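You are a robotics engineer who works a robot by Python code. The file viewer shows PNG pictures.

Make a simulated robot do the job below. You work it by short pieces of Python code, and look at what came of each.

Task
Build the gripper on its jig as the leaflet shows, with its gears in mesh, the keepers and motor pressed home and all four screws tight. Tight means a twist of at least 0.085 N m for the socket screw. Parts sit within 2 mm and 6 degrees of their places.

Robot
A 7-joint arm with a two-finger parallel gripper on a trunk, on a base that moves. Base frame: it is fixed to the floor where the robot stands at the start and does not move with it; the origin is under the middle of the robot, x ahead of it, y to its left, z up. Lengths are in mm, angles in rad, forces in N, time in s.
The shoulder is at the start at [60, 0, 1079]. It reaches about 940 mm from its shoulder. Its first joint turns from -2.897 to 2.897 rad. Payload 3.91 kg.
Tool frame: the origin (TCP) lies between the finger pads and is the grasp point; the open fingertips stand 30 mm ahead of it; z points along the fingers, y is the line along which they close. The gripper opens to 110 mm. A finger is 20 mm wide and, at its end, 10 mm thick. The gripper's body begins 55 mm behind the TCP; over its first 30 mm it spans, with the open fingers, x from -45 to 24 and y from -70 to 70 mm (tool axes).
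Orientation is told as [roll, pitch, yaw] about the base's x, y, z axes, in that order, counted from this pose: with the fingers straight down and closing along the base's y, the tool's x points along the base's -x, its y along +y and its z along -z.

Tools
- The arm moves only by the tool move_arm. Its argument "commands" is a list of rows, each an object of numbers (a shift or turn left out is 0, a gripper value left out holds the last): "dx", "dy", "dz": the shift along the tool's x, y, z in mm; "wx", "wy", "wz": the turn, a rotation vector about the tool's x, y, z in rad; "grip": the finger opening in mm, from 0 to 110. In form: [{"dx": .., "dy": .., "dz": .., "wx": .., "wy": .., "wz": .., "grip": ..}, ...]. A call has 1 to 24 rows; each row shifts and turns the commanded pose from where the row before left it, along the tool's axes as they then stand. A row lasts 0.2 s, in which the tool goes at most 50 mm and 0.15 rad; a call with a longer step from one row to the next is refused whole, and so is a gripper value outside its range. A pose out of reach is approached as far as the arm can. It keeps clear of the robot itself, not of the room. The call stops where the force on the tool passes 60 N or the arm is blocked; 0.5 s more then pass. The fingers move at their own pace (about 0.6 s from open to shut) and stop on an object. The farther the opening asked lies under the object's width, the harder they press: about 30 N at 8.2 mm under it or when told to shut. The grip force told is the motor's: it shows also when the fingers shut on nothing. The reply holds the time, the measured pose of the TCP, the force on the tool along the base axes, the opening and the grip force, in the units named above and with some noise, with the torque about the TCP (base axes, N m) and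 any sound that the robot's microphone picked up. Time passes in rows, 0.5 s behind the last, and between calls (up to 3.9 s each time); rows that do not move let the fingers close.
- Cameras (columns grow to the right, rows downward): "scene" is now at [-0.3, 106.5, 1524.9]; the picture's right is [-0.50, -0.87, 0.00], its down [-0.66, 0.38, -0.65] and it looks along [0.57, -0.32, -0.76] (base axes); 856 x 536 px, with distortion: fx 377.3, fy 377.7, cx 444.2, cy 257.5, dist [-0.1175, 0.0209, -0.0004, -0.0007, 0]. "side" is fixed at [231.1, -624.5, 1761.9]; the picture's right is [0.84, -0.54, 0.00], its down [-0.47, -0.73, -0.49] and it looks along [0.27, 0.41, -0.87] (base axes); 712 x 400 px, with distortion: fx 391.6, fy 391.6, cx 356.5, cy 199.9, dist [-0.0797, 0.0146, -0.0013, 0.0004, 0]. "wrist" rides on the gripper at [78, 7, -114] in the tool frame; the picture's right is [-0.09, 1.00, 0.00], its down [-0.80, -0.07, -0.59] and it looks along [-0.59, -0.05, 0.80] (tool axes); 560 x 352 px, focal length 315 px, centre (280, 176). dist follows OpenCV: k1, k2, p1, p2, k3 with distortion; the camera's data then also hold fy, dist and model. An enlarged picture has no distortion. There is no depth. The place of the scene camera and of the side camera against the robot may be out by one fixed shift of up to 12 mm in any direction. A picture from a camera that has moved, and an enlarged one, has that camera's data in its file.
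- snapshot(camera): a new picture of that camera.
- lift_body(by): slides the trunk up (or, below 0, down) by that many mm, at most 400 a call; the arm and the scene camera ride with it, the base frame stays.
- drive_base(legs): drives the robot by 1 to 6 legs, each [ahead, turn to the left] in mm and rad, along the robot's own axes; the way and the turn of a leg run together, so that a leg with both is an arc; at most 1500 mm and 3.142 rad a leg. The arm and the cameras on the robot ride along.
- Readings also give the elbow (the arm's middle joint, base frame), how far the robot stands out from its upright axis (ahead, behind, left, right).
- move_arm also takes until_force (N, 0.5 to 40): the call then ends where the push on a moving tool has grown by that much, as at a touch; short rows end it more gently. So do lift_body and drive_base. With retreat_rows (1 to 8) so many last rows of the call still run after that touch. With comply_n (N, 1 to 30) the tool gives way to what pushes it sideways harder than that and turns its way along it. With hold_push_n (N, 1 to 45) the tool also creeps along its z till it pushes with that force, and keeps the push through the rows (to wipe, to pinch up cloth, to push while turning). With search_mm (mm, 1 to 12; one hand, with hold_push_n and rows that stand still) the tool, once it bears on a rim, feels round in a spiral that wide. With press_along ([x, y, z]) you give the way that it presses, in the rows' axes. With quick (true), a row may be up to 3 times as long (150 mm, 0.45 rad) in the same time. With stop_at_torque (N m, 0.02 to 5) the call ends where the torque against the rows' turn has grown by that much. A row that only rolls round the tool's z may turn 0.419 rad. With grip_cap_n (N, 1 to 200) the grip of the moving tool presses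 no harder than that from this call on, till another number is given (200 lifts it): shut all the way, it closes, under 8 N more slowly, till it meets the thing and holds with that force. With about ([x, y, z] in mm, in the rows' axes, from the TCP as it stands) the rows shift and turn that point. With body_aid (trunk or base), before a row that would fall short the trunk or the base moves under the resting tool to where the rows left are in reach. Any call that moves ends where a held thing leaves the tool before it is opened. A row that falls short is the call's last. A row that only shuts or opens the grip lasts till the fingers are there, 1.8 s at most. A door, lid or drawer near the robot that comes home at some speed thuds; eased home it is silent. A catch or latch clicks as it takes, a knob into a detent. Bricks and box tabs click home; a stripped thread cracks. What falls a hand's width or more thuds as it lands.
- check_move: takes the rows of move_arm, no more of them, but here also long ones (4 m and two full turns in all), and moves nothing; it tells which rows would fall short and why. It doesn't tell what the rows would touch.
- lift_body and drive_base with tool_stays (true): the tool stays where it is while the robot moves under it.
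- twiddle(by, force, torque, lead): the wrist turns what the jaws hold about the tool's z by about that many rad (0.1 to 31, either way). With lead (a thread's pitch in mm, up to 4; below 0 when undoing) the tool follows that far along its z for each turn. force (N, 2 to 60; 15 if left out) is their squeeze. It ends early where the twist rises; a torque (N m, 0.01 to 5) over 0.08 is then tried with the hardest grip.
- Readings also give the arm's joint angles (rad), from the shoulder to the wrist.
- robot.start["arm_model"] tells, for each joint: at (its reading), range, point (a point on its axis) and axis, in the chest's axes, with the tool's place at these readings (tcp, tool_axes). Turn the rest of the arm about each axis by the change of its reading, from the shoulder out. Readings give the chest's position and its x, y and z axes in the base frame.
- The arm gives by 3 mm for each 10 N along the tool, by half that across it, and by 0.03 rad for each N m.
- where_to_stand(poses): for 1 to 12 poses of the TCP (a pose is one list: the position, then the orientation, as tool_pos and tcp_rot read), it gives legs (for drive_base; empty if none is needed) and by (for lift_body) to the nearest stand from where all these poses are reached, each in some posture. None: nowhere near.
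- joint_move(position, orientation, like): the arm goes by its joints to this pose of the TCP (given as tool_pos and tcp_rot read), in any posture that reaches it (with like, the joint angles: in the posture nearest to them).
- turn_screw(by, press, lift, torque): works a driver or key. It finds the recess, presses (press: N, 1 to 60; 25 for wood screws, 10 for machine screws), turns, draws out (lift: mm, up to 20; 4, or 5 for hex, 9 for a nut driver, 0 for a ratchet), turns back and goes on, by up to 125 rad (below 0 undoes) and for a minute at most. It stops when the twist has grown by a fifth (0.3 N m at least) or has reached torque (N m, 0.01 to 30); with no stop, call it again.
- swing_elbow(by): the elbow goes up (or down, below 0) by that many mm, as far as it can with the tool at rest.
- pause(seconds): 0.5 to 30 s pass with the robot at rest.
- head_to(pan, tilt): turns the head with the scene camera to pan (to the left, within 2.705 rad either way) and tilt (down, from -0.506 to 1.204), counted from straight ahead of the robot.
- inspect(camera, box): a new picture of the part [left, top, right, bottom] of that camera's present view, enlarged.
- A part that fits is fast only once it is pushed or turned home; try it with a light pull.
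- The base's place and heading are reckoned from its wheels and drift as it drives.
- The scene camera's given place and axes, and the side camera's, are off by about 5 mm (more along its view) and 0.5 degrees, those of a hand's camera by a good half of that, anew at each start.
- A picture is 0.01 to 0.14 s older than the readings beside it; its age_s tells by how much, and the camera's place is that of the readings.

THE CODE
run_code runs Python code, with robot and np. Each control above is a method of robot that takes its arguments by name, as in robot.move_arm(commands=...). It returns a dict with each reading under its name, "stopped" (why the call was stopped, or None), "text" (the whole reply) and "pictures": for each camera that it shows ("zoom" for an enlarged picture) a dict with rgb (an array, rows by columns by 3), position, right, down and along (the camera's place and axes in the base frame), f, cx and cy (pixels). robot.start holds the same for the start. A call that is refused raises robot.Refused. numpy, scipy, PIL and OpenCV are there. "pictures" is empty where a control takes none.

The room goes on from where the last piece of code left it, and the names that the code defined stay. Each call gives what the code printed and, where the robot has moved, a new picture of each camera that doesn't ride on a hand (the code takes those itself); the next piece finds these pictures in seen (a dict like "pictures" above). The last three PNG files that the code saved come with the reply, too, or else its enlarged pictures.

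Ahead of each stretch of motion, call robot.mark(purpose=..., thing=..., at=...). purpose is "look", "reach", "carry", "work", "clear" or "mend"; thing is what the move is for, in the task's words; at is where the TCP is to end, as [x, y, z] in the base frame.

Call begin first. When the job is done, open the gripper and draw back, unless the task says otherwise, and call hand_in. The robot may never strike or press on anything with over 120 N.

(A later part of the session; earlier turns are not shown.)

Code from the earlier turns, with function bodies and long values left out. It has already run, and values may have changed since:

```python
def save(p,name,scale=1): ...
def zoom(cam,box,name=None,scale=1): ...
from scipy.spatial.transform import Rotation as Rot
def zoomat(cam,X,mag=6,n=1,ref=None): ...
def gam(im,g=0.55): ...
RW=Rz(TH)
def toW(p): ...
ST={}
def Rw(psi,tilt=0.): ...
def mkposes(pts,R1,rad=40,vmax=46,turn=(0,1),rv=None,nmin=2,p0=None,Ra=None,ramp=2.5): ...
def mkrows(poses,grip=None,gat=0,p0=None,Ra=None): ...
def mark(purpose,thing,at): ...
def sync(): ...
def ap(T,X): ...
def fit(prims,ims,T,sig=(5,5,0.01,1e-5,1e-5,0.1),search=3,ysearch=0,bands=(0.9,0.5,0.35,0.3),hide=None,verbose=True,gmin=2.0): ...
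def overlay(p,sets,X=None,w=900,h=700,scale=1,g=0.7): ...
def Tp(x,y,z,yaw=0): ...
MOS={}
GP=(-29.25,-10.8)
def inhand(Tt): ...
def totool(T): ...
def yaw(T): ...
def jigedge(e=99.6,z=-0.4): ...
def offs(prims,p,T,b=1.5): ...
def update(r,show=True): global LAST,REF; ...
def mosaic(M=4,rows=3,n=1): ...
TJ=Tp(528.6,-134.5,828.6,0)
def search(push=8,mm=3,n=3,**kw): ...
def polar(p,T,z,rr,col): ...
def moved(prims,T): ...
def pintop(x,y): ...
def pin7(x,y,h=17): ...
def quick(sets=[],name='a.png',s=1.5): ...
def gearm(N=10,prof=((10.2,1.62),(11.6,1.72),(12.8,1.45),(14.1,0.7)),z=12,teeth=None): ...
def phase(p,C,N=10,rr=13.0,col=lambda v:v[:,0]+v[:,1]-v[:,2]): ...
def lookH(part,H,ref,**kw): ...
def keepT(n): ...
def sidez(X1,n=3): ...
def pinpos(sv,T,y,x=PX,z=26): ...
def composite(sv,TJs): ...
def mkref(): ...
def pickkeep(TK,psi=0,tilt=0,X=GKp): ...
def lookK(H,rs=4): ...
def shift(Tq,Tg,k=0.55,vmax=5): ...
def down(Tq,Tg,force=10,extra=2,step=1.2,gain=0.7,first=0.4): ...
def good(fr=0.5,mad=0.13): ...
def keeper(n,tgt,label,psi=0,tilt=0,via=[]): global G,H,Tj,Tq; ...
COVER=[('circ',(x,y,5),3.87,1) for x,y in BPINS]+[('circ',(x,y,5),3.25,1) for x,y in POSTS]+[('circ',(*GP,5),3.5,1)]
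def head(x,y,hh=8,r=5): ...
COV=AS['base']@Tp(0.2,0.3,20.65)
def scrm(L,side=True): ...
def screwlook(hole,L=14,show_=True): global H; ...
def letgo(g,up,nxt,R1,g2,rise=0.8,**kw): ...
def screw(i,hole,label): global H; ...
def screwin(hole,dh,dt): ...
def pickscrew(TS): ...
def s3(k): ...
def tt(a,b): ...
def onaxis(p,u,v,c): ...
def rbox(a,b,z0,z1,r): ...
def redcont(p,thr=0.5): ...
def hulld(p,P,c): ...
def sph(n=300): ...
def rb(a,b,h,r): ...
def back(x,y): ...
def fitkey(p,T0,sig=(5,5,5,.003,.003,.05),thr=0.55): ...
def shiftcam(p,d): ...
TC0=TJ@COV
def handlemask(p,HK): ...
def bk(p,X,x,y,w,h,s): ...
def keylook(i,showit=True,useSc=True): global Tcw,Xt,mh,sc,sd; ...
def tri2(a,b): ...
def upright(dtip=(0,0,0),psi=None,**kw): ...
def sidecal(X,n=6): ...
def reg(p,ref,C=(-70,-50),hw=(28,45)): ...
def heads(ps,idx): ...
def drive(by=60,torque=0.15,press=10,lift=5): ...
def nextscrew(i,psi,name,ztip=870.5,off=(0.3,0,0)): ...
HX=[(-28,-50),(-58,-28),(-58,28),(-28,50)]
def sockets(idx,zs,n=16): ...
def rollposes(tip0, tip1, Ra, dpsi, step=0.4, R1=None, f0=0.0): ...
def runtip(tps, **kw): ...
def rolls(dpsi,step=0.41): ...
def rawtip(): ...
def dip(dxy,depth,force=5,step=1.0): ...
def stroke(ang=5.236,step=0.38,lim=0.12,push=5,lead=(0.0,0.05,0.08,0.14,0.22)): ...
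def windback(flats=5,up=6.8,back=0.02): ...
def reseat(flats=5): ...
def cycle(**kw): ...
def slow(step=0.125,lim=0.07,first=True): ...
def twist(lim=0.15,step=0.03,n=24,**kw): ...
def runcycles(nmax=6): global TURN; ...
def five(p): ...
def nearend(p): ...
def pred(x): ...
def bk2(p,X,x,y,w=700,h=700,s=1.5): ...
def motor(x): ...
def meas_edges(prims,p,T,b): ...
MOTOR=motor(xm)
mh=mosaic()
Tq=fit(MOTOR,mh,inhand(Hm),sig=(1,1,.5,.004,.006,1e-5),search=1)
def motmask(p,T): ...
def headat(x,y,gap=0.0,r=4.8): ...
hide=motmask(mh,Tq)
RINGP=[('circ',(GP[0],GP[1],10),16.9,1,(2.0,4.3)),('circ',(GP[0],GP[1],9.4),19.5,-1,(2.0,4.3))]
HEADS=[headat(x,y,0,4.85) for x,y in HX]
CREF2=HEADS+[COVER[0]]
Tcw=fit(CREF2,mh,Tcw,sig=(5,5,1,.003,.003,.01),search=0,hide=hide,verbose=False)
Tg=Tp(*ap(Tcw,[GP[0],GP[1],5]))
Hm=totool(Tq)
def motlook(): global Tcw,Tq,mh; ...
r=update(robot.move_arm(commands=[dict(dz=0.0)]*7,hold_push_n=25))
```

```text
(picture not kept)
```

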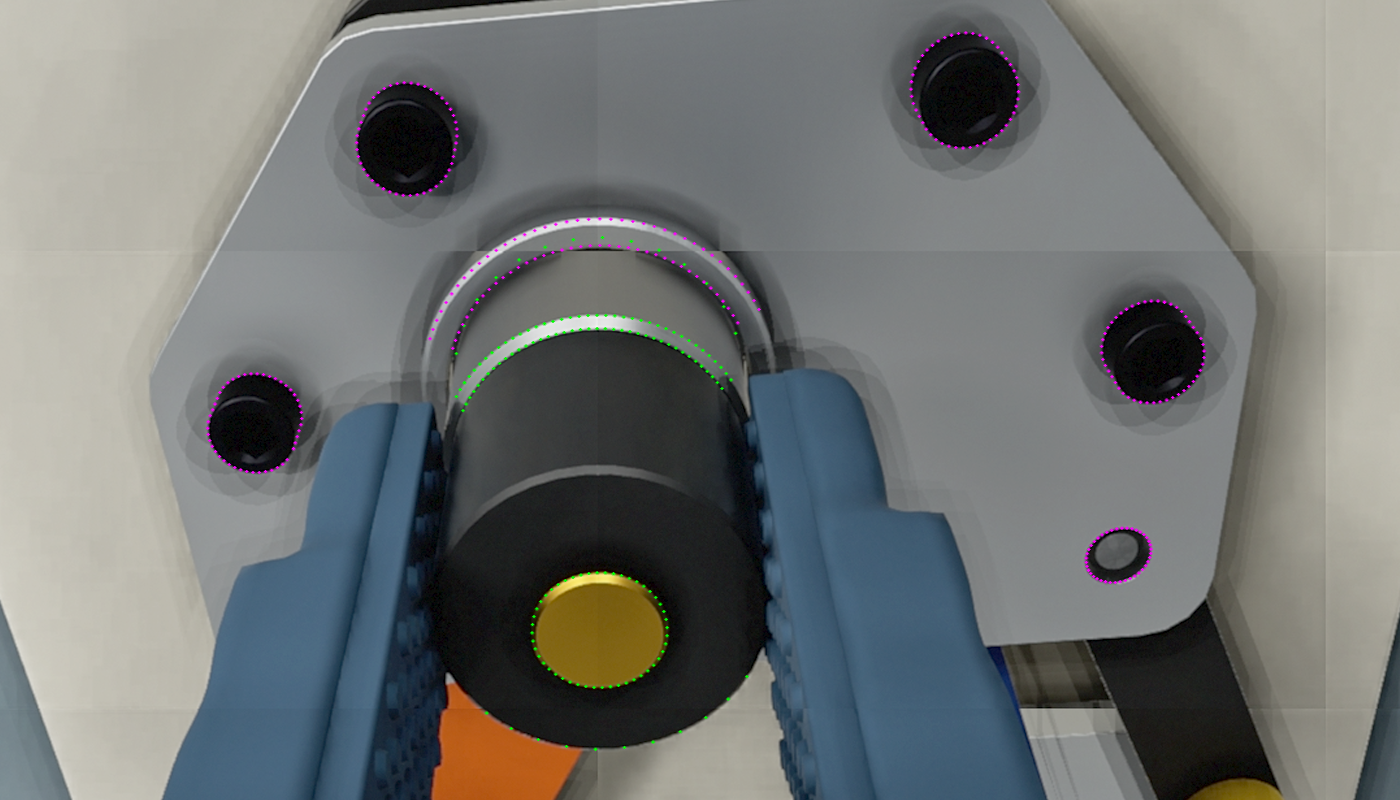

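```python
pe=np.array([480,10,1035.]);mark('clear','motor',pe)
c=ST['p'].copy();ST['cp']=c-[0,0,6.5]
ps=[(c-[0,0,2.5],ST['cR']),(c,ST['cR'])];rows=mkrows(ps)+[dict(grip=46.0)];ST['cp']=c
pm=mkposes([c+[0,0,75],pe],Rw(0),rad=[30]);pm+=[pm[-1]];rows2=mkrows(pm);print(robot.check_move(commands=rows+rows2)['text'],len(rows+rows2))
r=robot.move_arm(commands=rows+rows2);ST['cp'],ST['cR']=pm[-1];update(r)
fin=sidecal(ap(TJ,[10,0,25]),8);save(gam(fin['rgb'],0.65),'a.png',2)
finc=toW(zoomat('scene',RW.T@ap(TJ,[15,0,25]),4.5,8));save(gam(finc['rgb'],0.65),'b.png',1.7)
mh=mosaic();MOS['final']=mh;save(overlay(mh,[],None,1400,660,0.625),'c.png')
```

```text
every row is in reach 12
t834.5 p=[ 479.6   11.6 1032. ] rpy=[0.0, 0.007, 0.004] F=[-0.2  0.  -1. ] T=[ 0.04 -0.03  0.01] open 46.3 gf 0 | err [-0.4  1.6 -3. ] [0. 7. 4.]
at 835 s; pictures: scene, side, b.png, n.png, c.png
```

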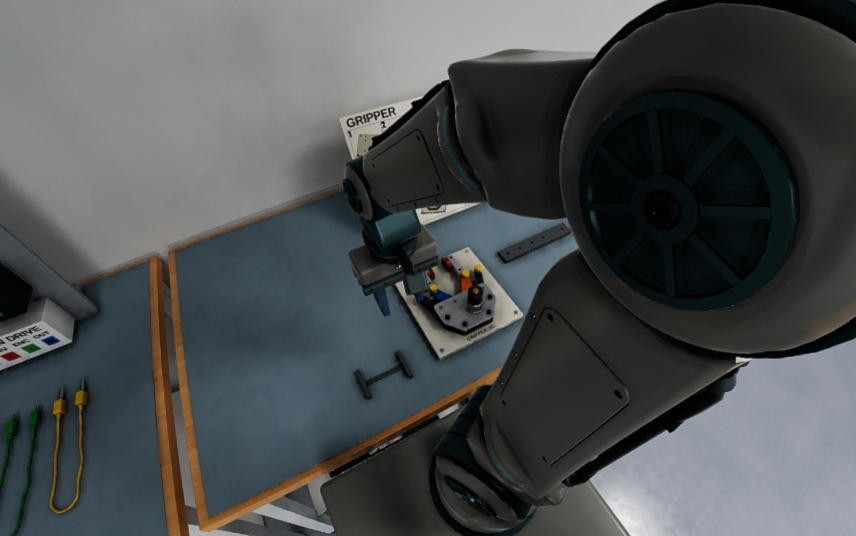

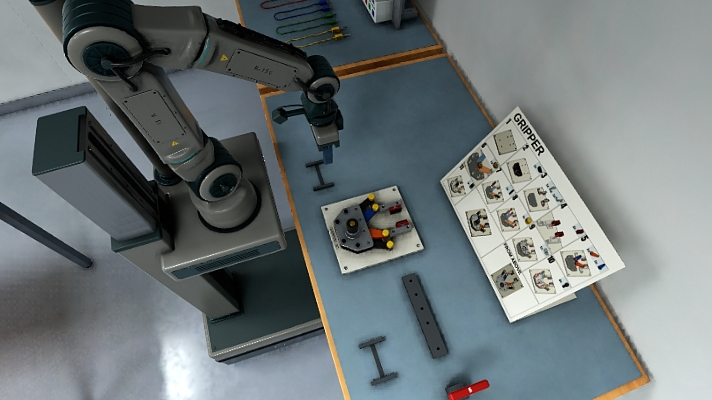

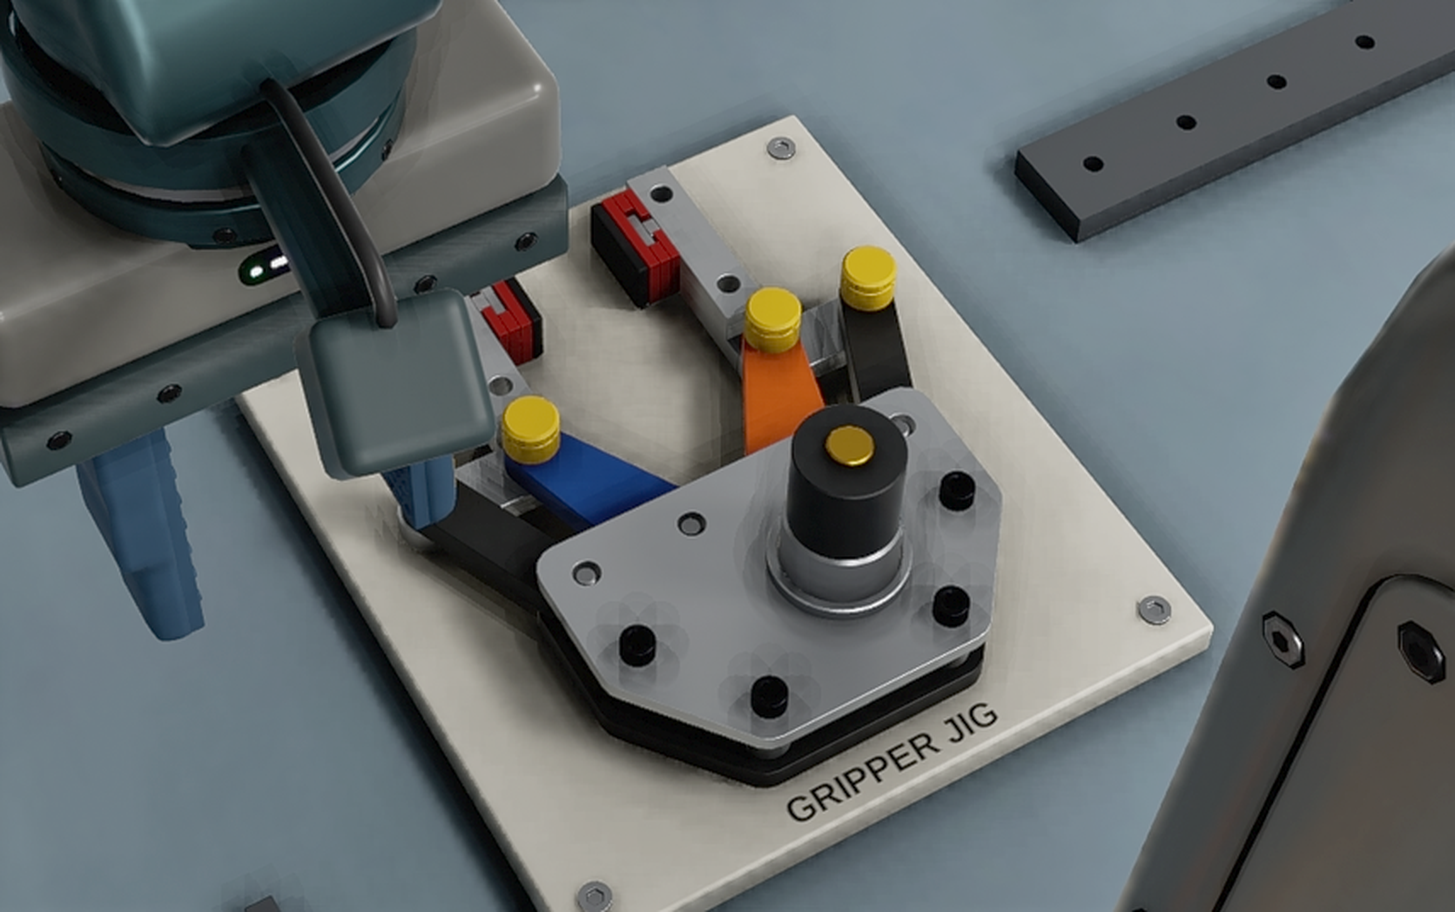

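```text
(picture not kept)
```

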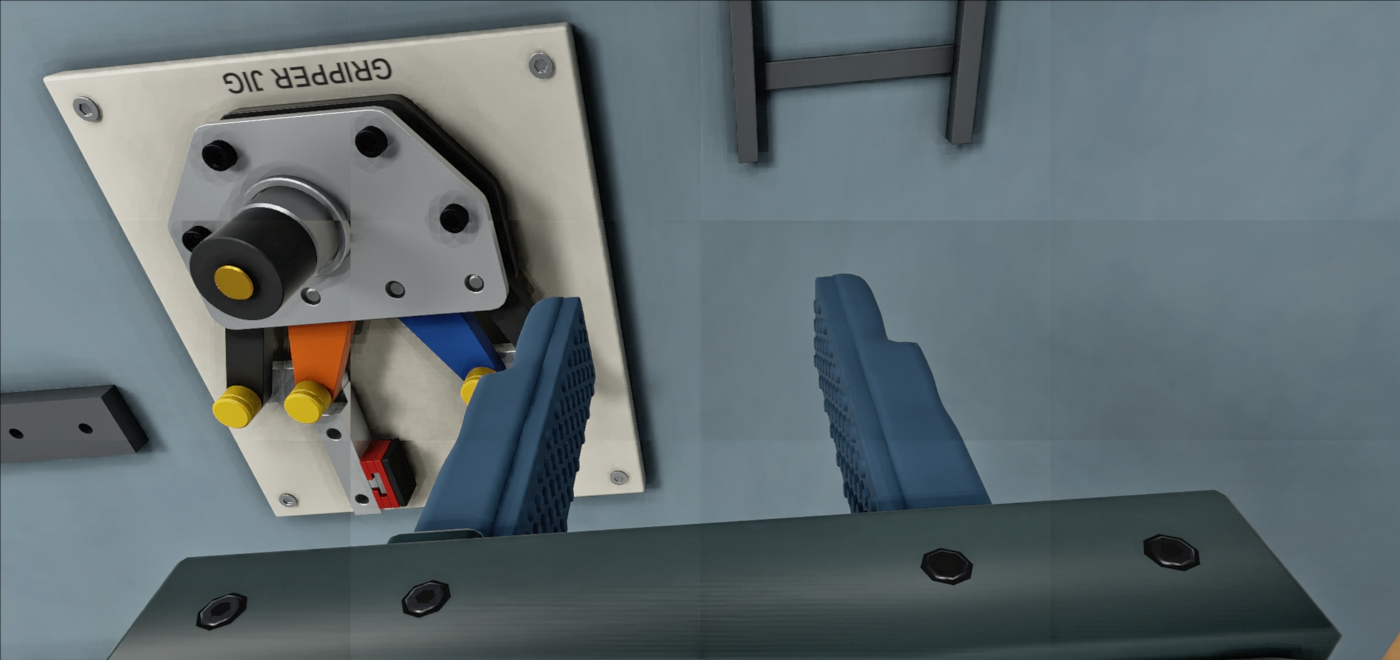

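```python
TMn=Tp(*ap(TC0,[GP[0],GP[1],5]));hd=motmask(mh,TMn)
Tcw=fit(HEADS+COVER[:3],mh,TC0,sig=(5,5,2,.004,.004,.01),search=4,hide=hd)
Tjw=fit(jigedge(),mh,Tcw@np.linalg.inv(COV),sig=(3,3,.3,.003,.003,.01),search=1.5,hide=hd)
print('cover in jig',(np.linalg.inv(Tjw)@Tcw)[:3,3],Rot.from_matrix((np.linalg.inv(Tjw)@Tcw)[:3,:3]).as_euler('xyz'))
TOPM=[('rev',(0,0,0),[(15,22),(15,49.6),(14.4,50.2)],0),MOTOR[1]]
Tq=fit(TOPM,mh,Tcw@Tp(GP[0],GP[1],5),sig=(.25,.25,3,.003,.003,1e-5),search=0)
print('motor in ring',ap(np.linalg.inv(Tcw),Tq[:3,3])-[GP[0],GP[1],5])
save(gam(fin['rgb'],0.65),'a.png',2)
lf=[zoom('side',[440,190,630,325]) for k in range(4)];save(gam(np.mean([q['rgb'] for q in lf],0).astype(np.uint8),0.8),'b.png',1.8)
ky=sidecal([599,-570,900],3);save(gam(ky['rgb'],0.65),'c.png',1.2)
```

```text
fit [ 529.57 -134.52  848.23] rpy [-0.0077, -0.0019, -0.0001] n 267/270 mad 0.064 sd [0.05 0.08 0.13 1.18 1.36 0.59]
  fit [ 529.3  -134.18  828.17] rpy [-0.0033, -0.0039, 0.004] n 168/174 mad 0.042 sd [0.04 0.06 0.2  1.37 0.55 0.32]
cover in jig [ 0.34 -0.4  20.06] [-0.  0. -0.]
  fit [ 500.05 -145.41  853.9 ] rpy [-0.0025, -0.0025, -0.0001] n 96/96 mad 0.109 sd [0.11 0.17 0.28 2.43 1.89 0.01]
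motor in ring [-0.26 -0.14  0.64]
at 835 s; pictures: a.png, b.png, c.png
```

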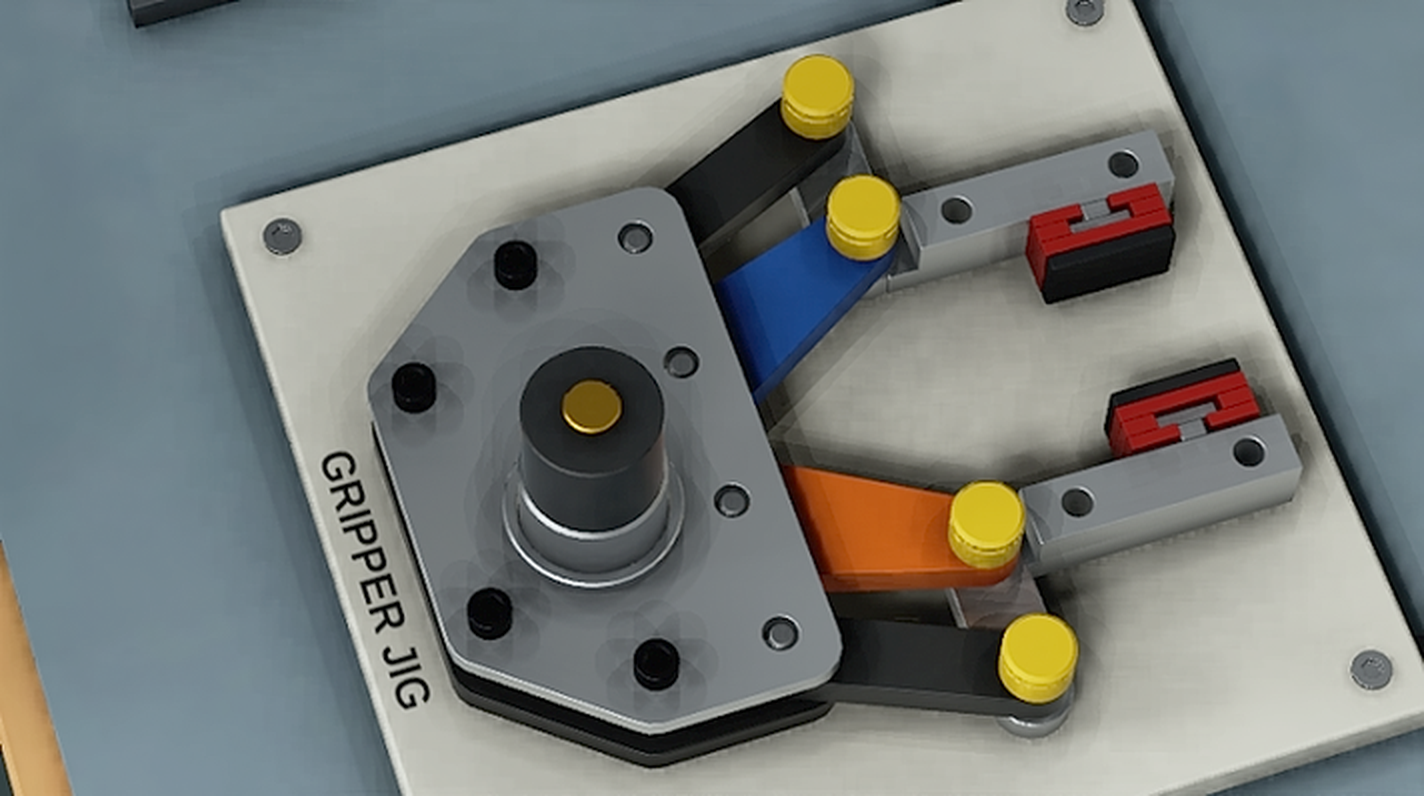

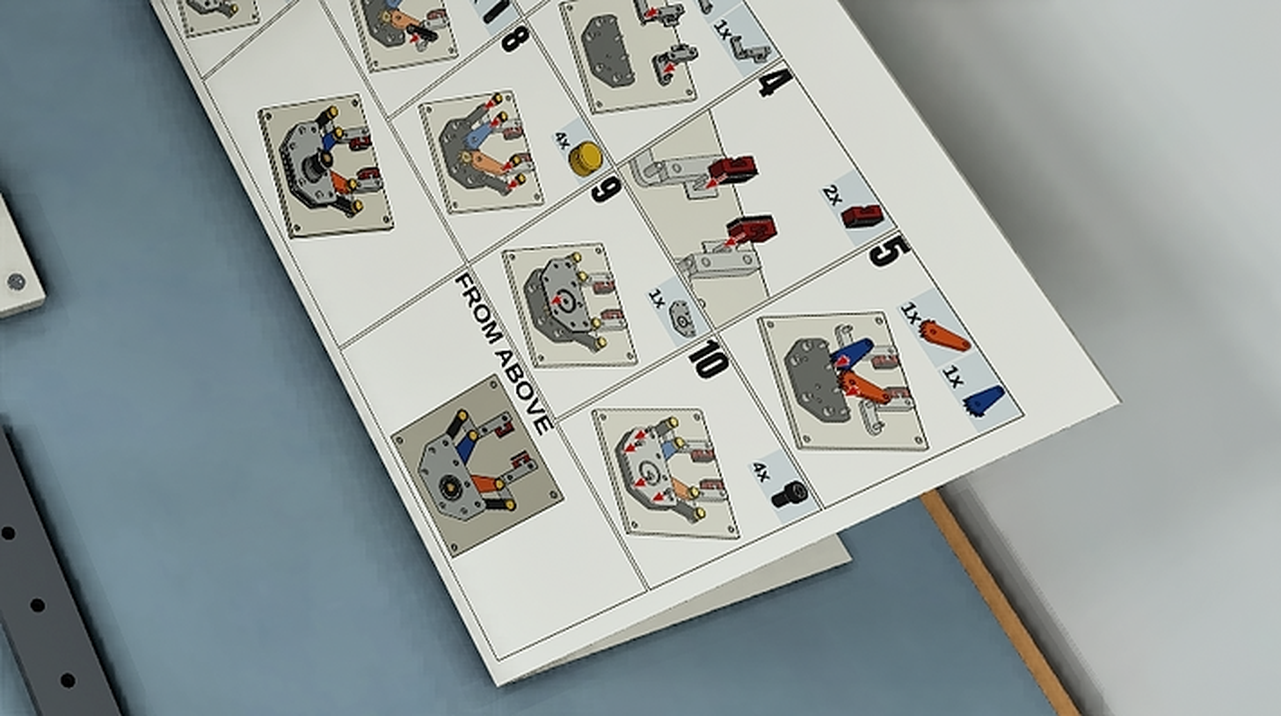

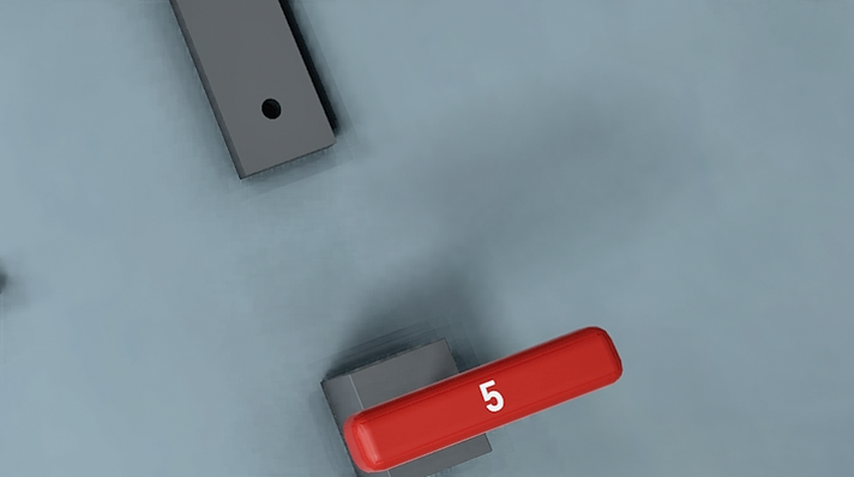

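Request:
hand_in()

```text
Handed in.
```

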